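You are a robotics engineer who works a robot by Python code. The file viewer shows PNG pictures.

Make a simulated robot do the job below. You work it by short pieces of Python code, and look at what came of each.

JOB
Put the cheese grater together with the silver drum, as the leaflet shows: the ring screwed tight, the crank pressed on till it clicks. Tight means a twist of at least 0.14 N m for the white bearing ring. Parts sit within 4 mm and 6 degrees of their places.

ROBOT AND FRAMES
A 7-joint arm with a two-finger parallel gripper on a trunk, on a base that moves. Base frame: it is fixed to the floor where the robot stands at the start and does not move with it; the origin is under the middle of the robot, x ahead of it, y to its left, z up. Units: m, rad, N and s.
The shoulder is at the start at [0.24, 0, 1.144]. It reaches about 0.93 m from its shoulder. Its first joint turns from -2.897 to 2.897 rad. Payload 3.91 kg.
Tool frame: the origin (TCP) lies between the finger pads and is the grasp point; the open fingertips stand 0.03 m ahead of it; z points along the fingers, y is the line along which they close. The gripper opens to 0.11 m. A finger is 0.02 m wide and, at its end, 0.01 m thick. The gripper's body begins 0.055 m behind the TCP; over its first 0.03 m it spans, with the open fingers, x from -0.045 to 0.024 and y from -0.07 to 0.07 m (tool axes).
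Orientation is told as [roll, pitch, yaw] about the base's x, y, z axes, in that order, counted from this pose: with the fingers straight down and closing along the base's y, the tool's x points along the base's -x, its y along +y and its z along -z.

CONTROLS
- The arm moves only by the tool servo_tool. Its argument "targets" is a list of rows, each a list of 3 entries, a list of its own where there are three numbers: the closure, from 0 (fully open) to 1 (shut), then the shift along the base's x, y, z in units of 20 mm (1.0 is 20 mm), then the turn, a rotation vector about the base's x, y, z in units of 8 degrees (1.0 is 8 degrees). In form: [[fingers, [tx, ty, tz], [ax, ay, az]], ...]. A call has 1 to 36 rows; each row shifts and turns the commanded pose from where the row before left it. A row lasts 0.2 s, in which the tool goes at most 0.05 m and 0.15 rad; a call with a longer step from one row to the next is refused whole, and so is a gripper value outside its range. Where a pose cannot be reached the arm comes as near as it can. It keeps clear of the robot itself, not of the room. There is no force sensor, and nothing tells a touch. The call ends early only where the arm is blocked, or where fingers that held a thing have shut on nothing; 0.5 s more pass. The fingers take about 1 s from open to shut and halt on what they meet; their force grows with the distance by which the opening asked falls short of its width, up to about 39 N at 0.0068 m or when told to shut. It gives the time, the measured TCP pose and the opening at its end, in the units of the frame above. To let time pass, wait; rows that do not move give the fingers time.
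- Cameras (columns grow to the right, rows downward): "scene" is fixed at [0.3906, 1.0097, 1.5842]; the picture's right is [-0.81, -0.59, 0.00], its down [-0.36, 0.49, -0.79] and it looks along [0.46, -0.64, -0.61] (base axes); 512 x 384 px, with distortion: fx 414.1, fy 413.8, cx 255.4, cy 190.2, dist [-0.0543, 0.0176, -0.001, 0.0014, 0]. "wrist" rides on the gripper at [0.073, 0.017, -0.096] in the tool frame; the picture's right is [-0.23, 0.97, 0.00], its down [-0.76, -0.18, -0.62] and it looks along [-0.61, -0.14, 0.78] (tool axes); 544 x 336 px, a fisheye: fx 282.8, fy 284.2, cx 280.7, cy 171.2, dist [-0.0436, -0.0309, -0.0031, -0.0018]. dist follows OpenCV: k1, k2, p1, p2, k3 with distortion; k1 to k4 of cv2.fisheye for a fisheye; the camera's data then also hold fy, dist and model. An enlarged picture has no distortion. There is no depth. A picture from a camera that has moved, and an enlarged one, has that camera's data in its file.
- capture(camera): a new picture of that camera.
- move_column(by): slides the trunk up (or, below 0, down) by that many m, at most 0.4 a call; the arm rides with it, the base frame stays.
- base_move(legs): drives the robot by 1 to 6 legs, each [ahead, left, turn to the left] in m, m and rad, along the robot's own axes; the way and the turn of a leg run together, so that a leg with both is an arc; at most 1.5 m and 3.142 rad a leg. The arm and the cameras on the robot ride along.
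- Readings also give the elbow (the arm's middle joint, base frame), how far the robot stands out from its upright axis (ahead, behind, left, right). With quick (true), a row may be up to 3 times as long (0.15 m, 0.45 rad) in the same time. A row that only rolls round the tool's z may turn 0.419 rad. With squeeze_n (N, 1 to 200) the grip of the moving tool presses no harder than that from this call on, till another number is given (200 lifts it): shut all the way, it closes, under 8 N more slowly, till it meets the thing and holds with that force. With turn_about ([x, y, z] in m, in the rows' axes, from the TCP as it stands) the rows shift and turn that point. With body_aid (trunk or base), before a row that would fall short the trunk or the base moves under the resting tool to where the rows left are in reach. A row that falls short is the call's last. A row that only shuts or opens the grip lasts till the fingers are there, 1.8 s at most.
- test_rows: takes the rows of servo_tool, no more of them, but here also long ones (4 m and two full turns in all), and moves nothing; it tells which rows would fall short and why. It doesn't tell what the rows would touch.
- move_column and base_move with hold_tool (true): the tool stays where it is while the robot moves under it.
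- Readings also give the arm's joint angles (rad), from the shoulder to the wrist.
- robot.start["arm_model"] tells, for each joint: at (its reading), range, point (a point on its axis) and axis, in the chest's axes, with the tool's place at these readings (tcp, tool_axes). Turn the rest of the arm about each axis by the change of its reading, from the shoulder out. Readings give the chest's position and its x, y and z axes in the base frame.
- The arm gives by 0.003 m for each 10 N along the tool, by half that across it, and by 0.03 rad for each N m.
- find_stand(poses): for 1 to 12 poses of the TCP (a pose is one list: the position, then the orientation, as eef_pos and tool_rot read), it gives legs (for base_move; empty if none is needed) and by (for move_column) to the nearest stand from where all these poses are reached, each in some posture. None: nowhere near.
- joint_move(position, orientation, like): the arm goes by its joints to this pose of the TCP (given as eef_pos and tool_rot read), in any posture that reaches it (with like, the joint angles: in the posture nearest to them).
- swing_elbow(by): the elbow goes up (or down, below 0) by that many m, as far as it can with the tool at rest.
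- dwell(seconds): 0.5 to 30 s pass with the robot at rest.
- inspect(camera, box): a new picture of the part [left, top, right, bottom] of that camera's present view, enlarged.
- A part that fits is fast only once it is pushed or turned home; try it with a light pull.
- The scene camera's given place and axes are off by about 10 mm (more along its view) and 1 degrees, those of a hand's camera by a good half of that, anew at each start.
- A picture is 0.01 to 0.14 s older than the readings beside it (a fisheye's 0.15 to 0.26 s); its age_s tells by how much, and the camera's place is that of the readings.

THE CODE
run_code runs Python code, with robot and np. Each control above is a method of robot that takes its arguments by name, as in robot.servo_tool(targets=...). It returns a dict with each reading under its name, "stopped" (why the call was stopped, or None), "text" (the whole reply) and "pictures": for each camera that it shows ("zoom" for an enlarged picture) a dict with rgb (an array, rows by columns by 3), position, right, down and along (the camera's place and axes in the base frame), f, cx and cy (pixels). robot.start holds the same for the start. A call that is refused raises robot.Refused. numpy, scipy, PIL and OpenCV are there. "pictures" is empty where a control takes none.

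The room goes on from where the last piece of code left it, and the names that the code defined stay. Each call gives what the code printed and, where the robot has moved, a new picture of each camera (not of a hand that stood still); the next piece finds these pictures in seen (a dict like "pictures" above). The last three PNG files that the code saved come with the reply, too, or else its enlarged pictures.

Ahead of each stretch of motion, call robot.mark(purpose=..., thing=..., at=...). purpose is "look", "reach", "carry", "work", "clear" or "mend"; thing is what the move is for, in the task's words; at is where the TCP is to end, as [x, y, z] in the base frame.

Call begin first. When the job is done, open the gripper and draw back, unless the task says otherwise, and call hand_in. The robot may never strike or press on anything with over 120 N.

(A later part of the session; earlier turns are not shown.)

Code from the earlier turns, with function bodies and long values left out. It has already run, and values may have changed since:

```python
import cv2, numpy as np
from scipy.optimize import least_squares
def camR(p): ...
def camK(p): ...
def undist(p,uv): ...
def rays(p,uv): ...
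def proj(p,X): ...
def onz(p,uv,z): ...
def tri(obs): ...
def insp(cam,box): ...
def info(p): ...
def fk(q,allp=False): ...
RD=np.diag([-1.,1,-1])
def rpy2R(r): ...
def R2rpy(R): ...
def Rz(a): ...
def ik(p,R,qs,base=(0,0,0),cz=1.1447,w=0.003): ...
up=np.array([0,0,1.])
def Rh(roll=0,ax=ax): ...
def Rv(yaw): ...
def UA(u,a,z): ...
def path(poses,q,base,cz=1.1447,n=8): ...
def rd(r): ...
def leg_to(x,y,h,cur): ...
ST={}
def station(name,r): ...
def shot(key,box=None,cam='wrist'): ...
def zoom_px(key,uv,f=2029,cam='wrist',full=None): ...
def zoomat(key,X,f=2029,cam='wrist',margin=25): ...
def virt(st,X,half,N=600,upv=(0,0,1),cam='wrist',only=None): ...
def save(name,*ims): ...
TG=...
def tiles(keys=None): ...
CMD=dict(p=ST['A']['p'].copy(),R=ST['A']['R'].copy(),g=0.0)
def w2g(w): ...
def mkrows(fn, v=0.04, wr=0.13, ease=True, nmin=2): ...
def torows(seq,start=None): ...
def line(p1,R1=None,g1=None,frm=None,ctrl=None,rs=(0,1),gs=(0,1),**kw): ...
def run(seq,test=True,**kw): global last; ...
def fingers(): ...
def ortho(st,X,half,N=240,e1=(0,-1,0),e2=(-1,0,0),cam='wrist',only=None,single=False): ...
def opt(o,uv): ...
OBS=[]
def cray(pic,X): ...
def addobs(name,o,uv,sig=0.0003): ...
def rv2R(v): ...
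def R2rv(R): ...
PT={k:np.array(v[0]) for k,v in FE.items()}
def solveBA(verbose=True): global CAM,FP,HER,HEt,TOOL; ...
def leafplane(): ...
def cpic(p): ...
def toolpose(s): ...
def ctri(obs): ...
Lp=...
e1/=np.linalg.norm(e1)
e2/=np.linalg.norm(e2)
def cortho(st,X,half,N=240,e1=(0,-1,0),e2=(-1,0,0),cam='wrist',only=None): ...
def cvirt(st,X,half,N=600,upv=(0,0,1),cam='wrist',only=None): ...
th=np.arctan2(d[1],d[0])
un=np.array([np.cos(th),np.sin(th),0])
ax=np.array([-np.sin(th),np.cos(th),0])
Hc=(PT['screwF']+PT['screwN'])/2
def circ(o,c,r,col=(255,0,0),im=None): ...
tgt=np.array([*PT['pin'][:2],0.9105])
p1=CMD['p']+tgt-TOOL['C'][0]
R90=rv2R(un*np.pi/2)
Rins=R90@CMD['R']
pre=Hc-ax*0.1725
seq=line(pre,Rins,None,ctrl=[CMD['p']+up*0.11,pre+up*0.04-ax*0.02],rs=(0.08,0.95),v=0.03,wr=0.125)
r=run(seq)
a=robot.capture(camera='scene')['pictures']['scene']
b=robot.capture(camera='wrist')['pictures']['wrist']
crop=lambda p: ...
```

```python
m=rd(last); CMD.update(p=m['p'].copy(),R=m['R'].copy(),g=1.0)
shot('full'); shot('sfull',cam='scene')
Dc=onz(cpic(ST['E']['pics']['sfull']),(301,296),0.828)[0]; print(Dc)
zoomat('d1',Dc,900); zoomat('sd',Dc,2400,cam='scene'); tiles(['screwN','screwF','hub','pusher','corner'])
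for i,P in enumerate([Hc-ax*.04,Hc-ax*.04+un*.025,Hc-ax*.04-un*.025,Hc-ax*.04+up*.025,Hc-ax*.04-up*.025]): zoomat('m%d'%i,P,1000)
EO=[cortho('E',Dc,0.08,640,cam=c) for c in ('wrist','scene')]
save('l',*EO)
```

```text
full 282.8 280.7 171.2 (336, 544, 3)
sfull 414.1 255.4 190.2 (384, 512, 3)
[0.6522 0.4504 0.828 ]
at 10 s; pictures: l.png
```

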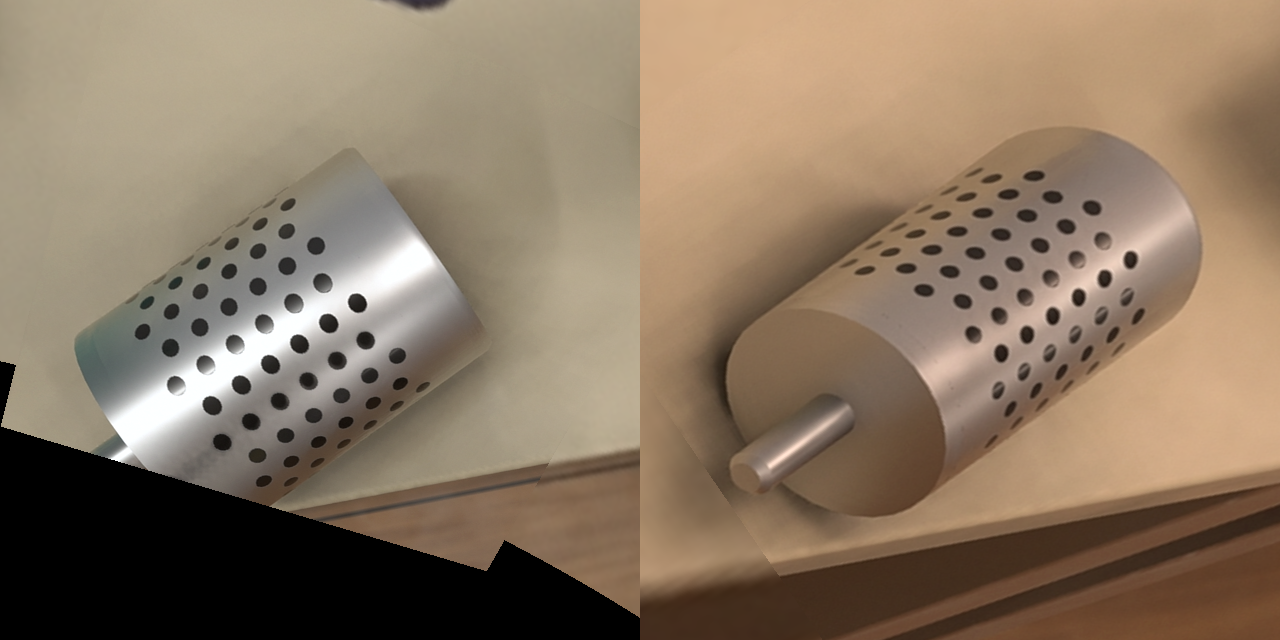

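```python
print(ST['E']['p'],toolpose('E')[0])
for k,p in ST['E']['pics'].items(): print(k,p['position'],p['along'],p['age_s'])
REFST={'screwN':'B','screwF':'B','hub':'B','pusher':'B','corner':'B'}
def featsheet(st,keys,half=0.02,N=200):
    D={k:cortho(st,PT[k],half,N) for k in keys}
    ref=[cortho(REFST.get(k,'B'),PT[k],half,N)['rgb'] for k in keys]
    save('feat',np.vstack([np.hstack([D[k]['rgb'] for k in keys]),np.hstack(ref)])); return D
FD=featsheet('E',['screwN','screwF','hub','pusher','corner'])
```

```text
[0.6977 0.4045 0.9749] [0.6974 0.4043 0.9742]
full [0.6329 0.3913 1.0761] [ 0.536   0.1002 -0.8383] 0.226
sfull [0.3906 1.0097 1.5842] [ 0.4647 -0.6432 -0.6086] 0.062
d1 [0.6329 0.3913 1.0761] [ 0.536   0.1002 -0.8383] 0.226
sd [0.3906 1.0097 1.5842] [ 0.4647 -0.6432 -0.6086] 0.062
screwN [0.6329 0.3913 1.0761] [ 0.536   0.1002 -0.8383] 0.226
screwF [0.6329 0.3913 1.0761] [ 0.536   0.1002 -0.8383] 0.226
pusher [0.6329 0.3913 1.0761] [ 0.536   0.1002 -0.8383] 0.226
hub [0.6329 0.3913 1.0761] [ 0.536   0.1002 -0.8383] 0.226
corner [0.6329 0.3913 1.0761] [ 0.536   0.1002 -0.8383] 0.226
m0 [0.6329 0.3913 1.0761] [ 0.536   0.1002 -0.8383] 0.226
m1 [0.6329 0.3913 1.0761] [ 0.536   0.1002 -0.8383] 0.226
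m2 [0.6329 0.3913 1.0761] [ 0.536   0.1002 -0.8383] 0.226
m3 [0.6329 0.3913 1.0761] [ 0.536   0.1002 -0.8383] 0.226
m4 [0.6329 0.3913 1.0761] [ 0.536   0.1002 -0.8383] 0.226
at 10 s; pictures: feat.png
```

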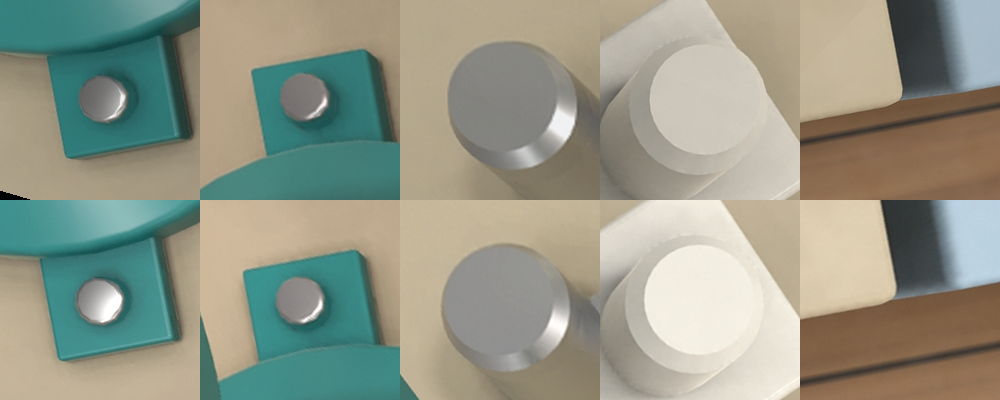

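```python
for k,uv in dict(screwN=(102,98),screwF=(103,96),hub=(104,95),pusher=(105,99),corner=(105,100)).items(): addobs(k,FD[k],uv,0.0004)
solveBA(False)
def basis(a):
    a=a/np.linalg.norm(a); t=np.array([0,0,1.]) if abs(a[2])<0.9 else np.array([1.,0,0]); b=np.cross(a,t); b/=np.linalg.norm(b); return a,b,np.cross(a,b)
def cpts(c,a,r,n=90):
    a,b,d=basis(a); t=np.linspace(0,2*np.pi,n,endpoint=False); return c+r*(np.outer(np.cos(t),b)+np.outer(np.sin(t),d))
def sil(c,a,r,o,l0,l1,n=20):
    a=a/np.linalg.norm(a); v=o-c; v=v-a*(v@a); D=np.linalg.norm(v); v/=D; w=np.cross(a,v); cs=min(r/D,0.999); sn=np.sqrt(1-cs*cs)
    return [c+r*(cs*v+sg*sn*w)+np.outer(np.linspace(l0,l1,n),a) for sg in (1,-1)]
DL=0.0775; DR=0.03; PL=0.0275
def drumcurves(c,a,o):
    return [cpts(c,a,DR),cpts(c+a*DL,a,DR),cpts(c-a*PL,a,0.004,24),*sil(c,a,DR,o,0.002,DL-0.002)]
def draw(v,curves,col=(255,0,0),im=None):
    im=v['rgb'].copy() if im is None else im
    for C in curves:
        for u in proj(v,C):
            if np.all(np.abs(u)<5000): cv2.circle(im,(int(u[0]*16),int(u[1]*16)),12,col,-1,cv2.LINE_AA,4)
    return im
az=np.radians(-55.2); dA=np.array([np.cos(az),np.sin(az),0]); dC=np.array([0.6291,0.4813,0.8285])
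VE=[cvirt('E',Dc,0.075,640,cam=c) for c in ('wrist','scene')]
save('l',*[draw(v,drumcurves(dC,dA,v['position'])) for v in VE])
```

```text
cost 50.48336803477883 n 307
HE t [ 0.0752  0.0184 -0.0999] [0.0005 0.0004 0.0011] rot [ 0.0069  0.0019 -0.0015] [0.002  0.002  0.0016]
scene [-0.003   0.0085  0.0044 -0.013  -0.0115 -0.024 ] finger [0.0008 0.0007 0.0005]
at 10 s; pictures: l.png
```

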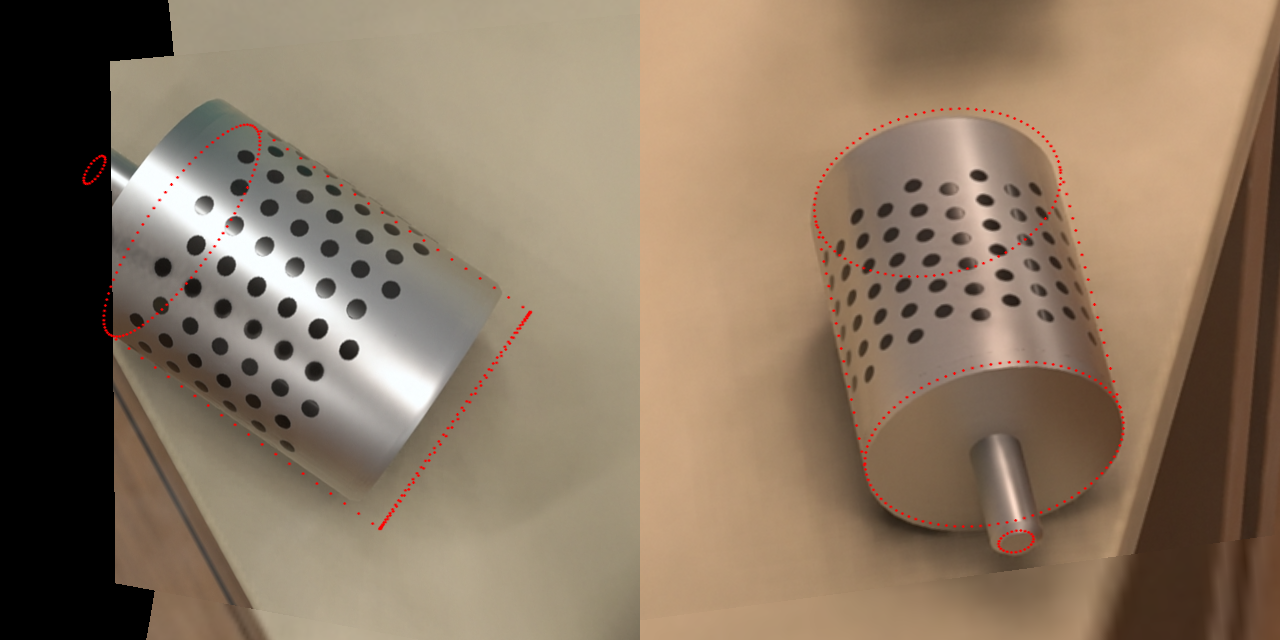

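```python
from scipy.ndimage import map_coordinates, gaussian_filter
def edges(st,cam,C,rng_m,keys=None,minf=600,pol=0,along=2):
    """for 3D curve samples C find image edges along the normal; returns list of (idx, ray(world), strength)"""
    pics=sorted([cpic(p) for k,p in ST[st]['pics'].items() if p['cam']==cam and p['f']>minf and (keys is None or k in keys)],key=lambda p:-p['f'])
    T=np.gradient(C,axis=0); out=[]; done=np.zeros(len(C),bool)
    for p in pics:
        H,W=p['rgb'].shape[:2]; front=((C-p['position'])@p['along'])>0.01
        u=proj(p,C); t=proj(p,C+T*1e-3)-u; t/=np.linalg.norm(t,axis=1)[:,None]+1e-12; n=np.c_[t[:,1],-t[:,0]]
        im=None
        for i in np.where(front&~done)[0]:
            k=max(3,rng_m*p['f']/((C[i]-p['position'])@p['along']))
            if not(k+3<u[i,0]<W-k-4 and k+3<u[i,1]<H-k-4): continue
            if im is None: im=gaussian_filter(p['rgb'].astype(np.float32),(0.8,0.8,0))
            s=np.arange(-k,k+.01,0.25); prof=0
            for o in np.linspace(-along,along,3):
                P=u[i]+np.outer(s,n[i])+o*t[i]
                prof=prof+np.array([map_coordinates(im[...,c],[P[:,1],P[:,0]],order=1) for c in range(3)])/3
            g=np.linalg.norm(gaussian_filter(prof,(0,2),order=(0,1),mode='nearest'),axis=0)*4
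            j=np.argmax(g); done[i]=True
            if 1<j<len(s)-2: out.append((i,rays(p,u[i]+s[j]*n[i])[0],g[j]))
    return out
def campos(st,cam): return cpic(ST[st]['pics']['full' if cam=='wrist' else 'sfull'])['position']
def fitmodel(curvefn,x0,views,rngs=(0.003,0.0015,0.0008),prior=None,thr=2.0,keys=None,fs=0.0002):
    """curvefn(x,o)-> list of (C, mask)"""
    x=np.array(x0,float)
    for rng in rngs:
        E=[]
        for st,cam in views:
            o=campos(st,cam)
            for ci,(C,mask) in enumerate(curvefn(x,o)):
                e=[a for a in edges(st,cam,C,rng,keys) if mask[a[0]] and a[2]>thr]
                if e: E.append((o,ci,np.array([a[0] for a in e]),np.array([a[1] for a in e]),(st,cam)))
        def f(x,parts=False):
            r=[]; cache={}
            for o,ci,idx,d,key in E:
                if key not in cache: cache[key]=curvefn(x,o)
                C=cache[key][ci][0]; T=np.gradient(C,axis=0)[idx]; n=np.cross(d,T); n/=np.linalg.norm(n,axis=1)[:,None]
                r.append(np.sum((C[idx]-o)*n,1))
            if parts: return r
            if prior is not None: r.append(np.array(prior(x))*fs)
            return np.concatenate(r)
        s=least_squares(f,x,loss='cauchy',f_scale=max(fs,rng/6),x_scale=0.001); x=s.x
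    print('fit',[(e[4][1][0],e[1],len(r),round(float(np.median(np.abs(r)))*1e3,2)) for e,r in zip(E,f(x,True))])
    return x
def drumvis(c,a,o,L=DL):
    C0=cpts(c,a,DR); C1=cpts(c+a*L,a,DR); nr=(C0-c)/DR
    side0=np.sum(nr*(o-C0),1)>0.005; side1=np.sum(nr*(o-C1),1)>0.005; fv=(o-c)@a<0
    S=sil(c,a,DR,o,0.004,L-0.004)
    return [(C0,side0|fv),(C1,side1|((o-c-a*L)@a>0)),(cpts(c-a*PL,a,0.004,24),np.full(24,fv)),(S[0],np.ones(20,bool)),(S[1],np.ones(20,bool))]
def azel(az,el): return np.array([np.cos(az)*np.cos(el),np.sin(az)*np.cos(el),np.sin(el)])
x=fitmodel(lambda x,o:drumvis(x[:3],azel(x[3],x[4]),o,x[5]),[*(dC-dA*0.008+up*0.009),az,-0.04,DL],[('E','wrist'),('E','scene')],rngs=(0.003,0.002,0.001)); print(x)
save('l',*[draw(v,[c[m] for c,m in drumvis(x[:3],azel(x[3],x[4]),v['position'],x[5])]) for v in VE])
```

```text
fit [('w', 0, 8, 0.67), ('w', 1, 73, 0.19), ('w', 3, 19, 0.63), ('w', 4, 12, 0.88), ('s', 0, 88, 0.33), ('s', 1, 44, 0.23), ('s', 2, 24, 0.08), ('s', 3, 20, 0.26), ('s', 4, 20, 0.22)]
[ 0.6273  0.4851  0.8328 -0.9462 -0.0081  0.0751]
at 10 s; pictures: l.png
```

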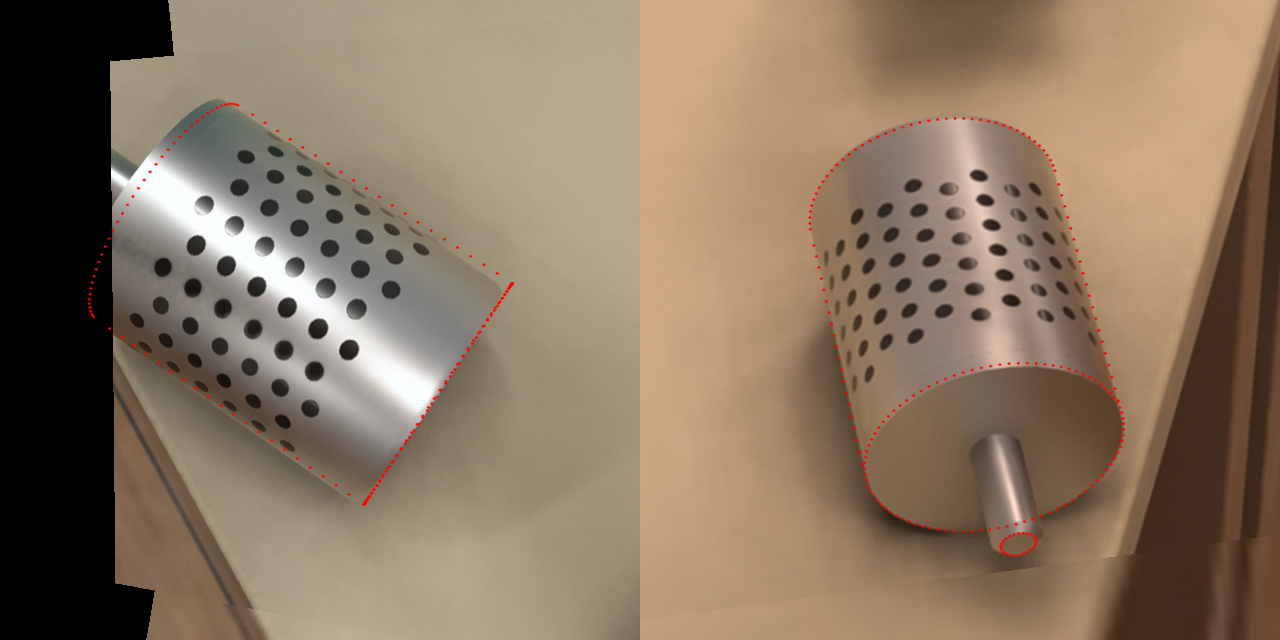

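```python
def pickfit(curvefn,x0,picks,prior=None):
    def f(x):
        r=[]
        for v,ci,uvs in picks:
            o=v['position']; C=curvefn(x,o)[ci][0]
            for d in rays(v,uvs):
                q=(C-o); q=q-np.outer(q@d,d); a=q[:-1]; b=q[1:]-a; t=np.clip(-np.sum(a*b,1)/np.sum(b*b,1),0,1)
                r.append(np.min(np.linalg.norm(a+b*t[:,None],axis=1)))
        if prior is not None: r+=list(np.array(prior(x))*2e-4)
        return np.array(r)
    s=least_squares(f,np.array(x0,float),x_scale=0.001); print('pick res mm',np.round(s.fun*1e3,2)); return s.x
fn=lambda x,o:drumvis(x[:3],azel(x[3],x[4]),o,x[5])
x=pickfit(fn,[0.625,0.489,0.838,-0.96,-0.05,DL],[(VE[0],0,[(215,99),(168,127),(135,168)]),(VE[0],1,[(490,310),(430,403),(380,480)]),(VE[0],4,[(270,133),(480,275)]) if proj(VE[0],fn(x,VE[0]['position'])[4][0])[10,1]<300 else (VE[0],3,[(270,133),(480,275)]),
  (VE[1],0,[(225,460),(484,428),(380,365),(330,528)]),(VE[1],1,[(320,117),(171,215)])]); print(x)
x=fitmodel(fn,x,[('E','wrist'),('E','scene')],rngs=(0.002,0.0015,0.001),thr=1.0); print(x)
save('l',*[draw(v,[c[m] for c,m in fn(x,v['position'])]) for v in VE])
```

```text
pick res mm [0.21 0.84 0.33 0.07 0.24 0.64 1.24 1.49 0.5  0.73 0.39 0.9  0.72 1.28]
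[ 0.626   0.4864  0.8341 -0.9642  0.0027  0.0765]
fit [('w', 0, 23, 0.15), ('w', 1, 79, 0.21), ('w', 3, 15, 0.41), ('w', 4, 15, 0.57), ('s', 0, 90, 0.48), ('s', 1, 44, 0.21), ('s', 2, 24, 0.8), ('s', 3, 20, 0.51), ('s', 4, 20, 0.1)]
[ 0.6262  0.4869  0.834  -0.9499 -0.0127  0.0772]
at 10 s; pictures: l.png
```

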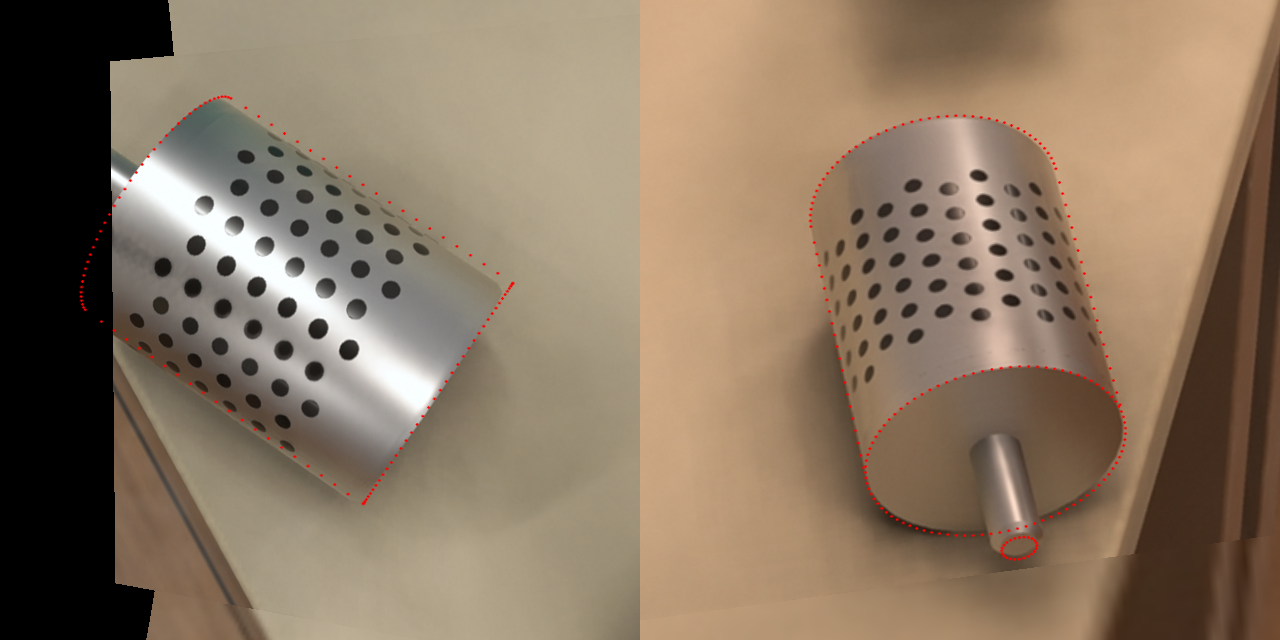

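```python
dC=np.array([0.627,0.485,0.830]); daz=np.radians(-55.0); dA=azel(daz,0)
TILT=np.radians(25)
def Rside(yaw,tilt=TILT): return Rz(yaw)@rv2R([0,-tilt,0])@RD
Rg=Rside(daz); print(Rg.T)
gp=dC+dA*0.028-Rg[:,2]*0.008
yaw2=th+np.pi/2-2*np.pi; R2=Rside(yaw2)
ins=Hc-ax*0.058-R2[:,2]*0.008; pre=ins-ax*0.045
base=(0.2343-0.139*0.9784,0.336-0.139*0.2069,0.2084)
poses=[('now',CMD['p'],CMD['R']),('pregrasp',gp-Rg[:,2]*0.09,Rg),('grasp',gp,Rg),('lift',gp+up*0.09+un*0.02,Rg),('mid',np.array([0.73,0.47,0.96]),Rside((daz+yaw2)/2)),('pre',pre,R2),('ins',ins,R2)]
path(poses,rd(last)['q'],base)
print(robot.test_rows(targets=torows([(p,R,0.2) for _,p,R in poses[1:]]))['text'])
```

```text
[[-0.5198  0.7424 -0.4226]
 [ 0.8192  0.5736  0.    ]
 [ 0.2424 -0.3462 -0.9063]]
pregrasp   [ 0.67  1.72 -1.76  2.42 -1.71  1.75 -0.22] 0.0 elbow z 1.192
grasp      [ 0.72  1.64 -2.    2.37 -1.96  1.64 -0.28] 0.0 elbow z 1.156
lift       [ 0.78  1.77 -1.76  2.37 -1.73  1.7  -0.39] 0.0 elbow z 1.209
mid        [ 0.81  1.73 -1.69  1.81 -1.14  1.73  0.8 ] 0.0 elbow z 1.196
pre        [ 1.02  1.86 -1.77  2.01 -1.08  0.93  2.39] 0.0 elbow z 1.241
ins        [ 0.91  1.88 -1.78  2.01 -1.1   0.89  2.49] 0.0 elbow z 1.246
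every row is in reach
at 10 s; pictures: scene, wrist
```

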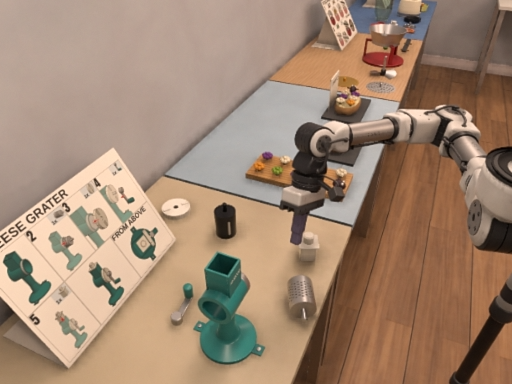

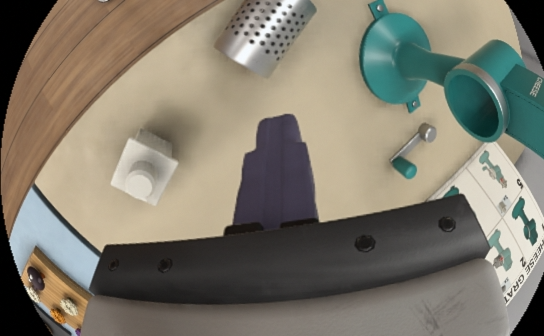

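```python
robot.mark(purpose='mend',thing='silver drum',at=[float(x) for x in gp])
seq=line(gp-Rg[:,2]*0.075,Rg,w2g(0.095),gs=(0,0.8),v=0.03); seq.append(seq[-1])
r=run(seq)
station('F',r); shot('full'); shot('sfull',cam='scene')
Dm=dC+dA*0.035
zoomat('d0',Dm,600); zoomat('d1',dC,1000); zoomat('d2',dC+dA*0.07,1000); zoomat('sd',Dm,2400,cam='scene'); tiles(['screwN','screwF','hub','pusher','corner'])
VE=[cvirt('F',Dm,0.075,640,cam=c) for c in ('wrist','scene')]
save('l',*[draw(v,[c[m] for c,m in drumvis(dC,dA,v['position'])]) for v in VE])
```

```text
rows 11 t 11.9 stopped None | p [0.6236 0.4899 0.9055] rpy [-0.002, -0.439, -0.957] w 0.0949
   err mm [ 0.7 -0.9  0.3] rot [-0.0032 -0.0001  0.0021] q [ 0.67   1.742 -1.815  2.417 -1.74   1.709 -0.232] elbow [0.6675, 0.2274, 1.1979] chest [0.2342, 0.3362, 1.1439]
full 282.8 280.7 171.2 (336, 544, 3)
sfull 414.1 255.4 190.2 (384, 512, 3)
at 12 s; pictures: scene, wrist, l.png
```

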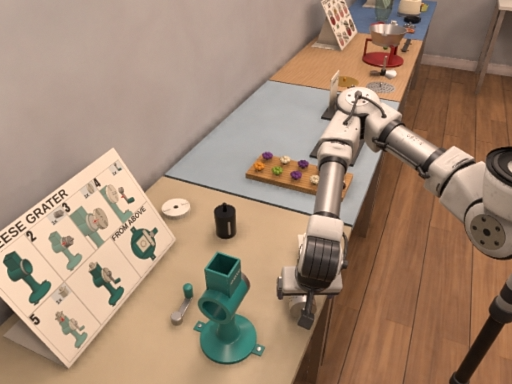

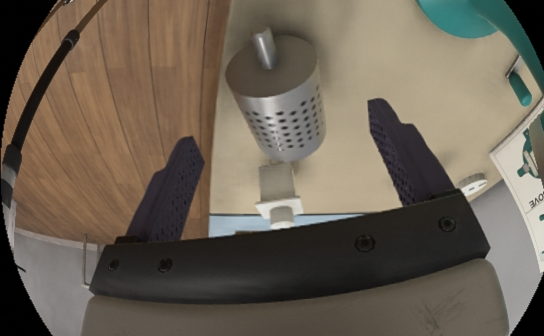

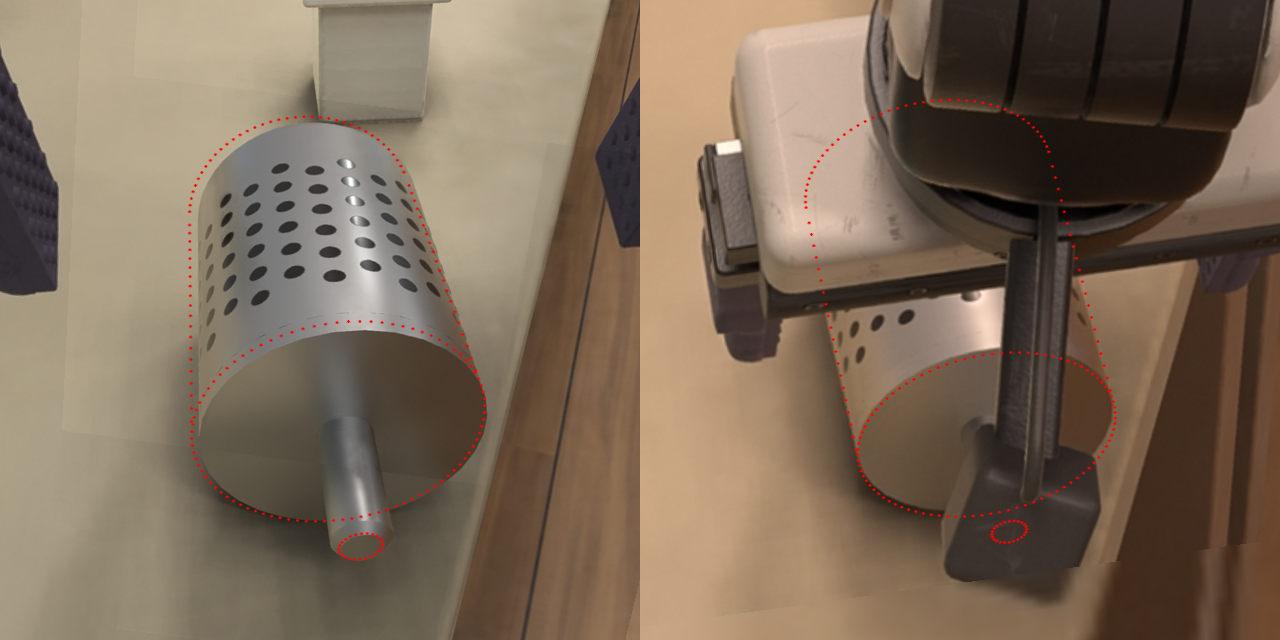

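```python
x=fitmodel(lambda x,o:drumvis(x[:3],azel(x[3],x[4]),o),[*dC,daz,0],[('F','wrist')],rngs=(0.003,0.002,0.001),thr=1.0); print(x)
dC=np.array([x[0],x[1],0.8295]) if abs(x[2]-0.83)<0.001 else (dC+np.array([x[0],x[1],0.829]))/2
gp=dC+dA*0.029-Rg[:,2]*0.009
seq=line(gp,None,w2g(0.08),v=0.025); seq.append((gp,Rg,1.0)); seq.append((gp,Rg,1.0))
seq+=line(gp+up*0.03+un*0.012,frm=(gp,Rg,1.0),v=0.015)
r=run(seq,squeeze_n=28)
station('G',r); shot('full')
tp,tR=toolpose('G'); dA_t=np.array([-np.cos(TILT),0,np.sin(TILT)]); dC_t=np.array([0,0,0.009])-dA_t*0.029
def drumshots():
    tp,tR=toolpose(CUR); c=tp+tR@dC_t; a=tR@dA_t
    zoomat('d0',c+a*0.02,650); zoomat('d2',c+a*0.075+up*0.02,1400); zoomat('d3',c-a*PL,1400)
    for i,P in enumerate(cpts(c,a,0.022,4)): zoomat('dq%d'%i,P,1200)
    return c,a
c,a=drumshots()
v=cvirt('G',c+a*0.03,0.075,700); save('l',draw(v,[C[m] for C,m in drumvis(c,a,v['position'])]))
```

```text
fit [('w', 0, 84, 0.07), ('w', 1, 38, 0.08), ('w', 2, 24, 0.25), ('w', 3, 20, 0.18), ('w', 4, 20, 0.2)]
[ 0.6272  0.4825  0.8263 -0.9721  0.0137]
rows 11 t 16.0 stopped None | p [0.6525 0.4653 0.8675] rpy [-0.004, -0.441, -0.957] w 0.059
   err mm [-0.8 -0.  -0.2] rot [-0.0059  0.0003  0.0012] q [ 0.737  1.717 -1.932  2.365 -1.873  1.63  -0.323] elbow [0.6566, 0.205, 1.1841] chest [0.2342, 0.336, 1.1439]
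full 282.8 280.7 171.2 (336, 544, 3)
at 16 s; pictures: scene, wrist, l.png
```

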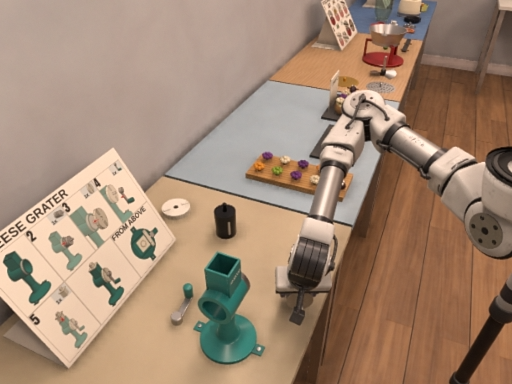

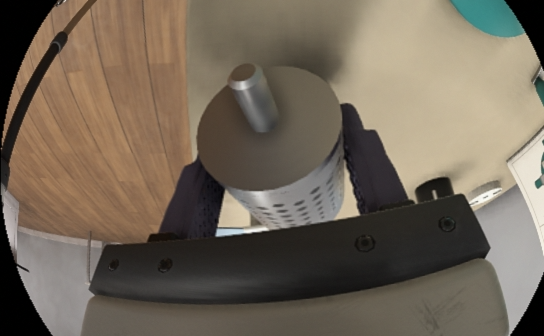

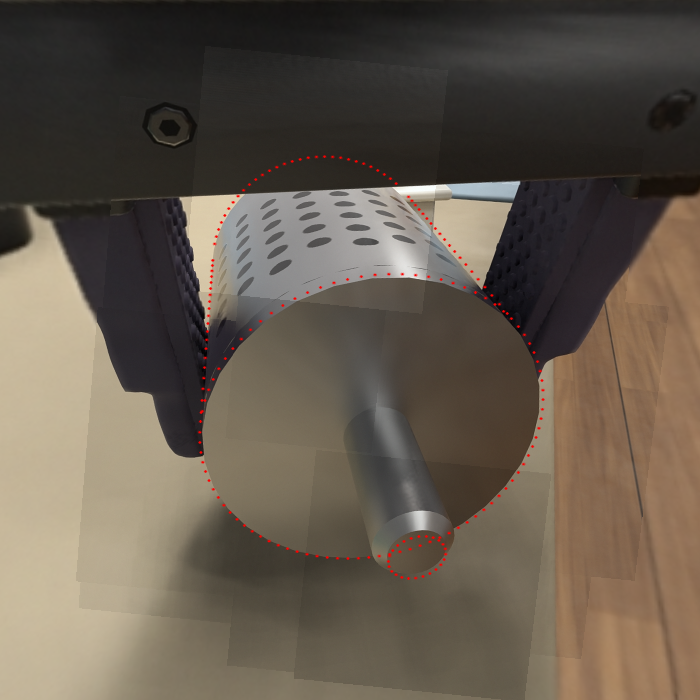

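```python
allm=lambda C:(C,np.ones(len(C),bool))
def sdrum(x,o):
    c=np.array([x[0],x[1],x[2]]); C1=cpts(c-up*x[6],up,x[3]); S=sil(c,-up,x[3],o,0.004,0.07)
    return [allm(cpts(c,up,x[3])),allm(cpts(c+up*x[4],up,x[5],24)),(C1,np.sum((C1-c)[:,:2]*(o-C1)[:,:2],1)>0.0005)]
xs=fitmodel(sdrum,[*PT['pin'][:2],0.876,0.03,0.0275,0.004,0.0775],[(s,'wrist') for s in 'ABC'],rngs=(0.001,0.0006),thr=1.0); print(xs)
def mouthc(x,o):
    a=azel(x[3],0); return [allm(cpts(x[:3],a,x[4])),allm(cpts(x[:3],a,x[5]))]
xm=fitmodel(mouthc,[*(Hc-ax*0.04),th+np.pi/2,0.0305,0.036],[(s,'wrist') for s in 'ABCE'],rngs=(0.0015,0.0006),thr=1.0); print(xm,np.degrees(xm[3]))
print([round(float(v),5) for v in xs[3:]],[round(float(v),5) for v in xm[4:]])
d=PT['screwF']-PT['screwN']; print(np.degrees(np.arctan2(d[1],d[0])),np.linalg.norm(d),(PT['screwF']+PT['screwN'])/2,np.mean([PT[k] for k in ['hFR','hFL','hNL','hNR']],0))
```

```text
fit [('w', 0, 53, 0.0), ('w', 1, 24, 0.06), ('w', 2, 10, 0.0), ('w', 0, 90, 0.06), ('w', 1, 24, 0.1), ('w', 2, 14, 0.05), ('w', 0, 90, 0.07), ('w', 1, 24, 0.09), ('w', 2, 26, 0.02)]
[0.6772 0.3976 0.8765 0.0299 0.0272 0.0042 0.0769]
fit [('w', 0, 90, 0.1), ('w', 1, 90, 0.13), ('w', 0, 90, 0.04), ('w', 1, 90, 0.05), ('w', 0, 71, 0.08), ('w', 1, 66, 0.08), ('w', 0, 90, 0.02), ('w', 1, 90, 0.03)]
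[0.7425 0.5806 0.9485 1.7544 0.0306 0.036 ] 100.51952056535801
[0.02995, 0.02719, 0.00421, 0.07686] [0.03059, 0.036]
10.583403685855034 0.14350287124742295 [0.7348 0.6194 0.8058] [0.7351 0.6197 1.033 ]
at 16 s; pictures: none, as the robot has not moved
```

```python
DR=0.02995; DL=0.077; PL=0.0272; PR=0.0042
th=np.radians(10.55); un=np.array([np.cos(th),np.sin(th),0]); ax=np.array([-np.sin(th),np.cos(th),0])
Mc=xm[:3].copy(); Hc=Mc+ax*0.04
def heldcurves(c,a,o,l1=0.05):
    S=sil(c,a,DR,o,0.004,l1); Pn=sil(c,-a,0.006,o,0.004,0.024,10)
    return [allm(cpts(c,a,DR)),allm(cpts(c-a*PL,a,PR,36)),allm(S[0]),allm(S[1]),allm(Pn[0]),allm(Pn[1])]
def fitheld(st,show=True):
    global dC_t,dA_t
    tp,tR=toolpose(st); c=tp+tR@dC_t; a=tR@dA_t
    x=fitmodel(lambda x,o:heldcurves(x[:3],azel(x[3],x[4]),o),[*c,np.arctan2(a[1],a[0]),np.arcsin(a[2])],[(st,'wrist')],rngs=(0.0015,0.0008,0.0004),thr=1.0,fs=0.0001)
    c=x[:3]; a=azel(x[3],x[4]); dC_t=tR.T@(c-tp); dA_t=tR.T@a
    print('drum',c,np.degrees(x[3:]),'in tool',dC_t,dA_t)
    return c,a
c,a=fitheld('G')
save('l',draw(v,[C[m] for C,m in heldcurves(c,a,v['position'])]))
def align(a,b):
    v=np.cross(a,b); s=np.linalg.norm(v); return rv2R(v/max(s,1e-12)*np.arctan2(s,a@b))
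R2=Rside(th+np.pi/2); R2=align(R2@dA_t,ax)@R2
pre=Mc-ax*(DL+0.025)-R2@dC_t
p0=CMD['p'].copy(); R0=CMD['R'].copy(); dyaw=th+np.pi/2-2*np.pi-daz; Rrest=R2rv(R2@(Rz(dyaw)@R0).T)
def carry(s):
    Q=[p0,p0+np.array([0.01,-0.04,0.11]),np.array([0.72,0.39,1.0]),pre-ax*0.06+up*0.005,pre]
    while len(Q)>1: Q=[a*(1-s)+b*s for a,b in zip(Q[:-1],Q[1:])]
    t=np.clip((s-0.04)/0.93,0,1)
    return Q[0],rv2R(Rrest*t)@Rz(dyaw*t)@R0,1.0
def boxpts(x,y,z,n=5): return np.array([[a,b,c] for a in np.linspace(*x,n) for b in np.linspace(*y,n) for c in np.linspace(*z,3)])
def handpts(w):
    return np.vstack([boxpts((-0.045,0.024),(-0.07,0.07),(-0.055,-0.10),7),boxpts((0.06,0.105),(0,0.04),(-0.085,-0.13)),boxpts((-0.01,0.01),(w/2,w/2+0.012),(-0.055,0.03),3),boxpts((-0.01,0.01),(-w/2,-w/2-0.012),(-0.055,0.03),3)]+[cpts(np.array([0,0,z]),up,0.052,12) for z in (-0.12,-0.16,-0.2,-0.25)])
def dcyl(P,c,a,r,l0,l1):
    t=(P-c)@a; rr=np.linalg.norm(P-c-np.outer(t,a),axis=1); return np.hypot(np.maximum(rr-r,0),np.maximum(np.maximum(l0-t,t-l1),0)).min()
def dbox(P,c,A,h): return np.linalg.norm(np.maximum(np.abs((P-c)@np.array(A).T)-np.array(h),0),axis=1).min()
Lc=Lp[2][0]+e1*0.2075-e2*0.15
def clear(P):
    return dict(barrel=dcyl(P,Hc,ax,0.036,-0.04,0.044),hopper=dbox(P,Hc+up*0.055,[un,ax,up],(0.0245,0.0245,0.03)),stem=min(dcyl(P,Hc,up,0.025,-0.15,0),dcyl(P,Hc,up,0.063,-0.15,-0.135)),
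      pusher=dcyl(P,PT['pusher'],up,0.037,-0.074,0),black=dcyl(P,PT['bpin'],up,0.03,-0.104,0),leaf=dbox(P,Lc,[e1,e2,np.cross(e1,e2)],(0.21,0.15,0.004)),table=P[:,2].min()-0.8)
def check(seq,extra=None):
    out={}
    for p,R,g in seq:
        H=handpts(max(0.11*(1-g),last['grip_width'] if g>0.99 else 0)); H=H if extra is None else np.vstack([H,extra])
        for k,d in clear(p+H@R.T).items(): out[k]=min(out.get(k,9),d)
    print('clearance mm',{k:round(float(d)*1e3) for k,d in out.items()},'rows',len(seq))
seq=mkrows(carry,v=0.025,wr=0.135); seq.append(seq[-1])
check(seq,np.vstack([cpts(dC_t,dA_t,DR,12),cpts(dC_t+dA_t*DL,dA_t,DR,12),[dC_t-dA_t*PL]]))
```

```text
fit [('w', 0, 86, 0.04), ('w', 1, 36, 0.07), ('w', 2, 20, 0.04), ('w', 3, 20, 0.05), ('w', 4, 10, 0.02), ('w', 5, 10, 0.03)]
drum [0.6381 0.484  0.8572] [-54.4872  -0.0937] in tool [ 0.0255 -0.0002 -0.0017] [-0.904   0.0072  0.4274]
clearance mm {'barrel': 9, 'hopper': 6, 'stem': 39, 'pusher': 57, 'black': 118, 'leaf': 249, 'table': 39} rows 30
at 16 s; pictures: l.png
```

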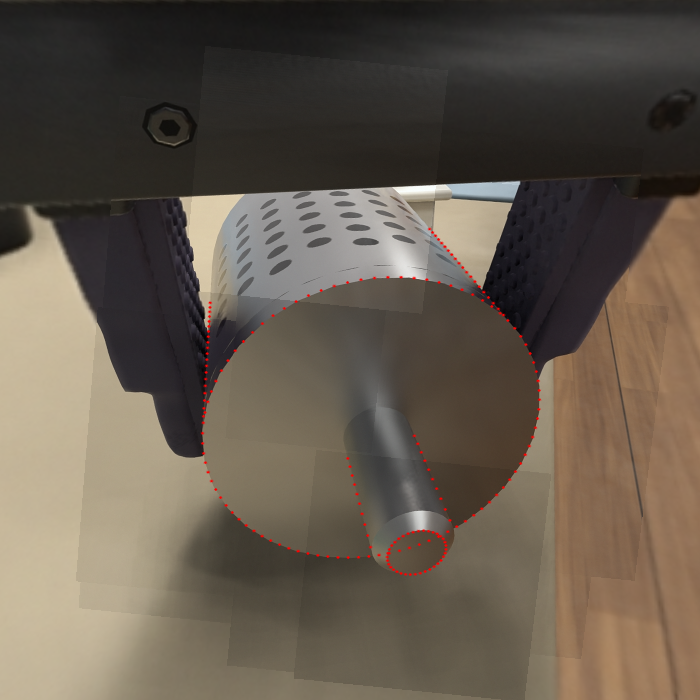

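```python
def carry(s):
    Q=[p0,p0+np.array([0.0,-0.11,0.14]),np.array([0.70,0.35,0.98]),pre-ax*0.06+up*0.005,pre]
    while len(Q)>1: Q=[a*(1-s)+b*s for a,b in zip(Q[:-1],Q[1:])]
    t=np.clip((s-0.07)/0.9,0,1)
    return Q[0],rv2R(Rrest*t)@Rz(dyaw*t)@R0,1.0
def check(seq,extra=None):
    out={}
    for p,R,g in seq:
        H=handpts(max(0.11*(1-g),last['grip_width'] if g>0.99 else 0)); H=H if extra is None else np.vstack([H,extra])
        for k,d in clear(p+H@R.T).items(): out[k]=min(out.get(k,9),d)
    print('clearance mm',{k:round(float(d)*1e3) for k,d in out.items()},'rows',len(seq)); return min(out.values())
seq=mkrows(carry,v=0.022,wr=0.135); seq.append(seq[-1])
drumpts=lambda:np.vstack([cpts(dC_t,dA_t,DR,12),cpts(dC_t+dA_t*DL,dA_t,DR,12),[dC_t-dA_t*PL]])
if check(seq,drumpts())>0.02:
    robot.mark(purpose='carry',thing='silver drum',at=[float(x) for x in pre+ax*0.055])
    r=run(seq)
    if r:
        station('H',r); shot('full'); shot('sfull',cam='scene')
```

```text
clearance mm {'barrel': 25, 'hopper': 40, 'stem': 40, 'pusher': 40, 'black': 116, 'leaf': 253, 'table': 37} rows 31
rows 31 t 22.4 stopped None | p [0.7558 0.5065 0.9574] rpy [-0.001, -0.439, 1.753] w 0.059
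   err mm [-1.   2.8 -0.5] rot [-0.0024 -0.0014  0.0049] q [ 1.025  1.941 -1.819  2.014 -0.984  0.871  2.318] elbow [0.5878, 0.1278, 1.2677] chest [0.2342, 0.3344, 1.1434]
full 282.8 280.7 171.2 (336, 544, 3)
sfull 414.1 255.4 190.2 (384, 512, 3)
at 22 s; pictures: scene, wrist
```

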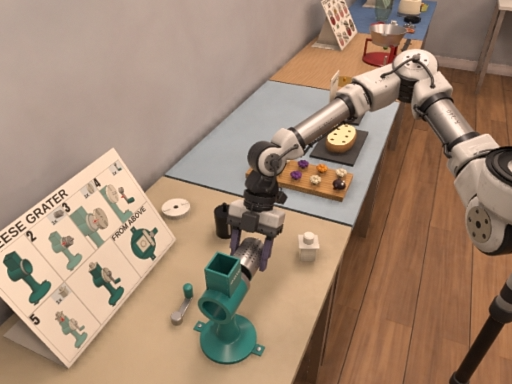

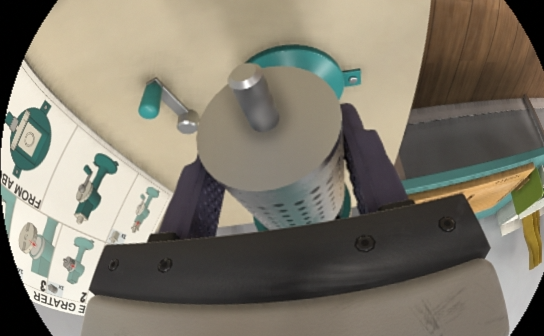

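```python
def settle(name,sec=0.5):
    global last
    r=robot.dwell(seconds=sec); last=r; m=rd(r)
    print('t',r['time_s'],'p',m['p'],'err mm',np.round((m['p']-CMD['p'])*1e3,1),'rot',np.round(R2rv(m['R']@CMD['R'].T),4),'w',m['w'],'chest',r['chest position'])
    station(name,r); shot('full'); shot('sfull',cam='scene')
settle('H')
def insshots():
    c,a=drumshots()
    for k in ['screwN','hub','arrow','junc']: zoomat(k,PT[k],1800)
    zoomat('above',Lp[1][0],900); zoomat('foot',np.array([*Hc[:2],0.81])-ax*0.05,1300)
    zoomat('mL',Mc+un*0.033,2029); zoomat('mR',Mc-un*0.033,2029)
    zoomat('sd',Mc-ax*0.03,2400,cam='scene'); zoomat('sh',Hc+up*0.03,2400,cam='scene')
insshots()
c,a=fitheld('H')
def showins(st,c,a):
    V=[cvirt(st,Mc,0.055,700),cvirt(st,Mc-ax*0.02,0.075,700,cam='scene')]
    save('l',*[draw(v,[cpts(c,a,DR),cpts(c+a*DL,a,DR)],im=draw(v,[cpts(Mc,ax,0.0306),cpts(Mc,ax,0.036)],(255,255,0))) for v in V])
showins('H',c,a)
REFST.update(arrow='B',junc='B')
FD=featsheet('H',['screwN','hub'])
```

```text
t 22.9 p [0.7556 0.5061 0.9575] err mm [-1.2  2.4 -0.4] rot [-0.0024 -0.0014  0.0059] w 0.059 chest [0.2341, 0.3343, 1.1434]
full 282.8 280.7 171.2 (336, 544, 3)
sfull 414.1 255.4 190.2 (384, 512, 3)
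fit [('w', 0, 84, 0.04), ('w', 1, 35, 0.06), ('w', 2, 20, 0.07), ('w', 3, 20, 0.05), ('w', 4, 10, 0.01), ('w', 5, 10, 0.01)]
drum [0.7607 0.4822 0.9484] [100.9042  -0.1836] in tool [ 0.0256 -0.0002 -0.0017] [-0.9038  0.0078  0.428 ]
at 23 s; pictures: scene, wrist, l.png, feat.png
```

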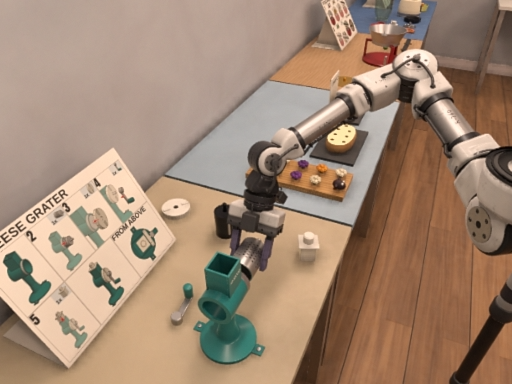

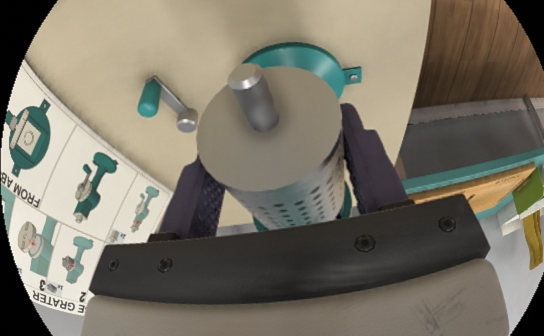

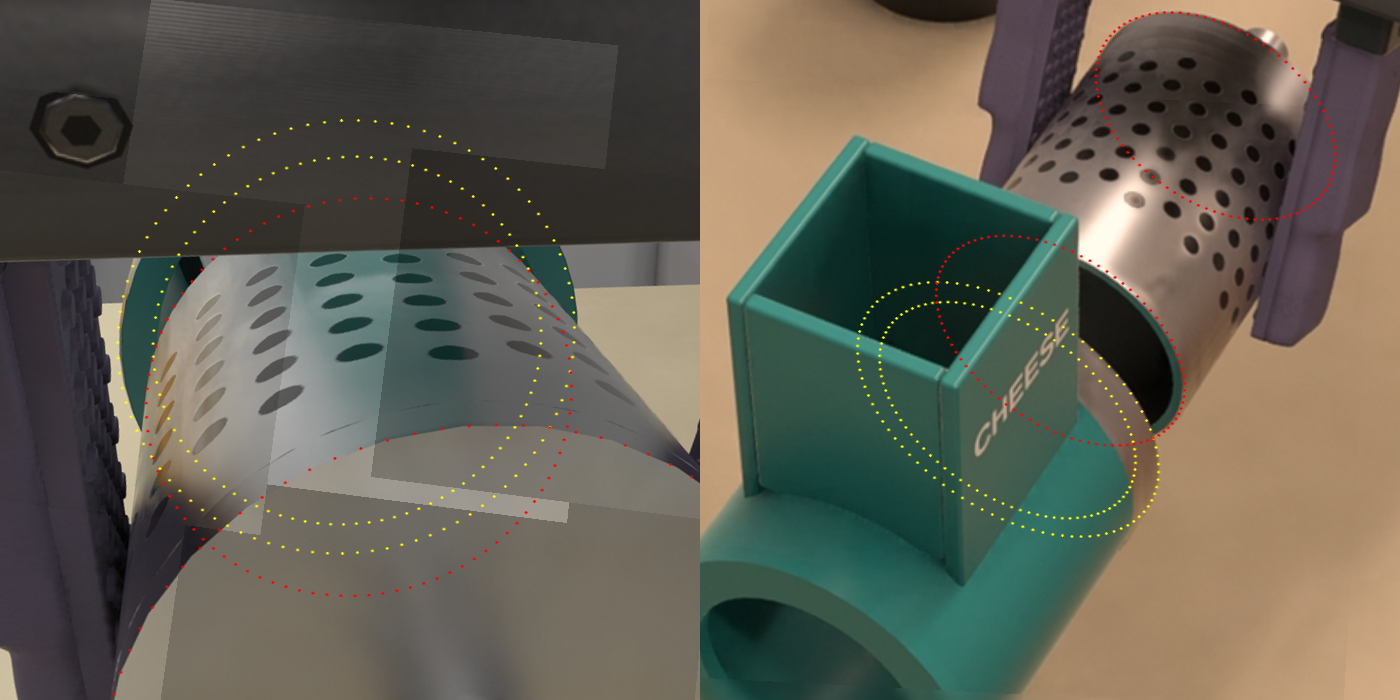

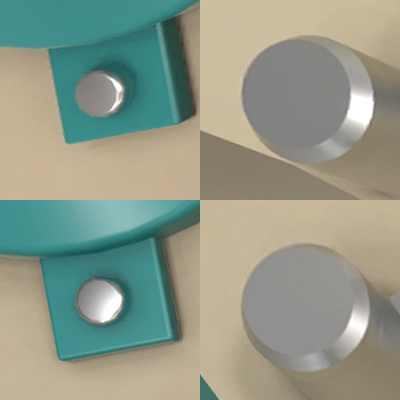

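```python
def gray(o): return cv2.GaussianBlur(cv2.cvtColor(o['rgb'],cv2.COLOR_RGB2GRAY).astype(np.float32),(0,0),1.5)
def match(o,ref):
    m=cv2.matchTemplate(gray(o),gray(ref),cv2.TM_CCOEFF_NORMED); _,sc,_,(u,v)=cv2.minMaxLoc(m)
    return np.array([u,v])+(ref['N']-1)/2,sc
def refpatch(k,half,N,a,b,st='C',cam='scene'):
    # patch centred on that view's own observation of the feature
    s='S' if cam=='scene' else st; d=[o[2] for o in OBS if o[0]==k and o[1]==s][0]; o,R=CAM[s]; d=R@d
    return cortho(st,o+d*((PT[k]-o)@d),half,N,a,b,cam)
# new leaflet feature: centre of the top view
PT['above']=Lp[1][0]; o=cortho('C',PT['above'],0.02,100,e1,e2,'scene'); addobs('above',o,(49.5,49.5),0.0003)
o2=cortho('A',PT['above'],0.028,140,e1,e2); uv,sc=match(o2,o); print(uv,sc); addobs('above',o2,uv,0.0003)
def leafobs(st,keys=('arrow','junc','x1','above')):
    for k in keys:
        ref=refpatch(k,0.012,80,e1,e2); o=cortho(st,PT[k],0.018,120,e1,e2); uv,sc=match(o,ref); print(k,uv-59.5,round(sc,2))
        if sc>0.85: addobs(k,o,uv,0.0004)
leafobs('H',('arrow','junc','above'))
addobs('screwN',FD['screwN'],(97,93),0.0003); addobs('hub',FD['hub'],(95,94),0.0003)
solveBA(False); print(TOOL['H'][0]-ST['H']['p'],R2rv(TOOL['H'][1]@ST['H']['R'].T))
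xm=fitmodel(mouthc,xm,[(s,'wrist') for s in 'ABCE'],rngs=(0.001,0.0006),thr=1.0); print(xm,np.degrees(xm[3])); Mc=xm[:3].copy(); Hc=Mc+ax*0.04
d=PT['screwF']-PT['screwN']; print(np.degrees(np.arctan2(d[1],d[0])))
c,a=fitheld('H')
def rel(P): return np.round(np.array([(P-Mc)@un,(P-Mc)@ax,(P-Mc)@up])*1e3,2)
print('face',rel(c),'end',rel(c+a*DL))
V=[cvirt('H',Mc+un*0.033+up*0.005,0.015,450),cvirt('H',Mc-un*0.033+up*0.012,0.015,450),cvirt('H',Mc-ax*0.02-un*0.02+up*0.01,0.03,450,cam='scene'),cvirt('H',c+up*0.02,0.03,450,cam='scene')]
I=[draw(v,[cpts(c,a,DR),cpts(c+a*DL,a,DR),*sil(c,a,DR,v['position'],0,DL)],im=draw(v,[cpts(Mc,ax,0.0306),cpts(Mc,ax,0.036)],(255,255,0))) for v in V]
save('l',np.vstack([np.hstack(I[:2]),np.hstack(I[2:])]))
```

```text
[74.5 69.5] 0.9941862225532532
arrow [ 4. -4.] 0.99
junc [ 5. -5.] 0.98
above [8. 0.] 0.97
cost 53.88440437116793 n 340
HE t [ 0.0753  0.0183 -0.0999] [0.0004 0.0003 0.0009] rot [ 0.0062  0.0014 -0.0014] [0.0012 0.0015 0.0015]
scene [-0.0034  0.0087  0.0055 -0.0119 -0.0121 -0.0243] finger [0.0008 0.0007 0.0005]
[ 0.0001 -0.0006  0.0003] [ 0.0001 -0.0008  0.0005]
fit [('w', 0, 90, 0.08), ('w', 1, 90, 0.12), ('w', 0, 90, 0.04), ('w', 1, 90, 0.06), ('w', 0, 71, 0.08), ('w', 1, 66, 0.08), ('w', 0, 90, 0.02), ('w', 1, 90, 0.03)]
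[0.7428 0.5809 0.9486 1.754  0.0306 0.036 ] 100.49937484117763
10.572544690309261
fit [('w', 0, 84, 0.04), ('w', 1, 35, 0.06), ('w', 2, 20, 0.07), ('w', 3, 20, 0.06), ('w', 4, 10, 0.01), ('w', 5, 10, 0.01)]
drum [0.7603 0.482  0.9484] [100.957  -0.161] in tool [ 0.0256 -0.0002 -0.0017] [-0.904   0.008   0.4275]
face [  -0.87 -100.4    -0.21] end [ -1.41 -23.4   -0.43]
at 23 s; pictures: l.png
```

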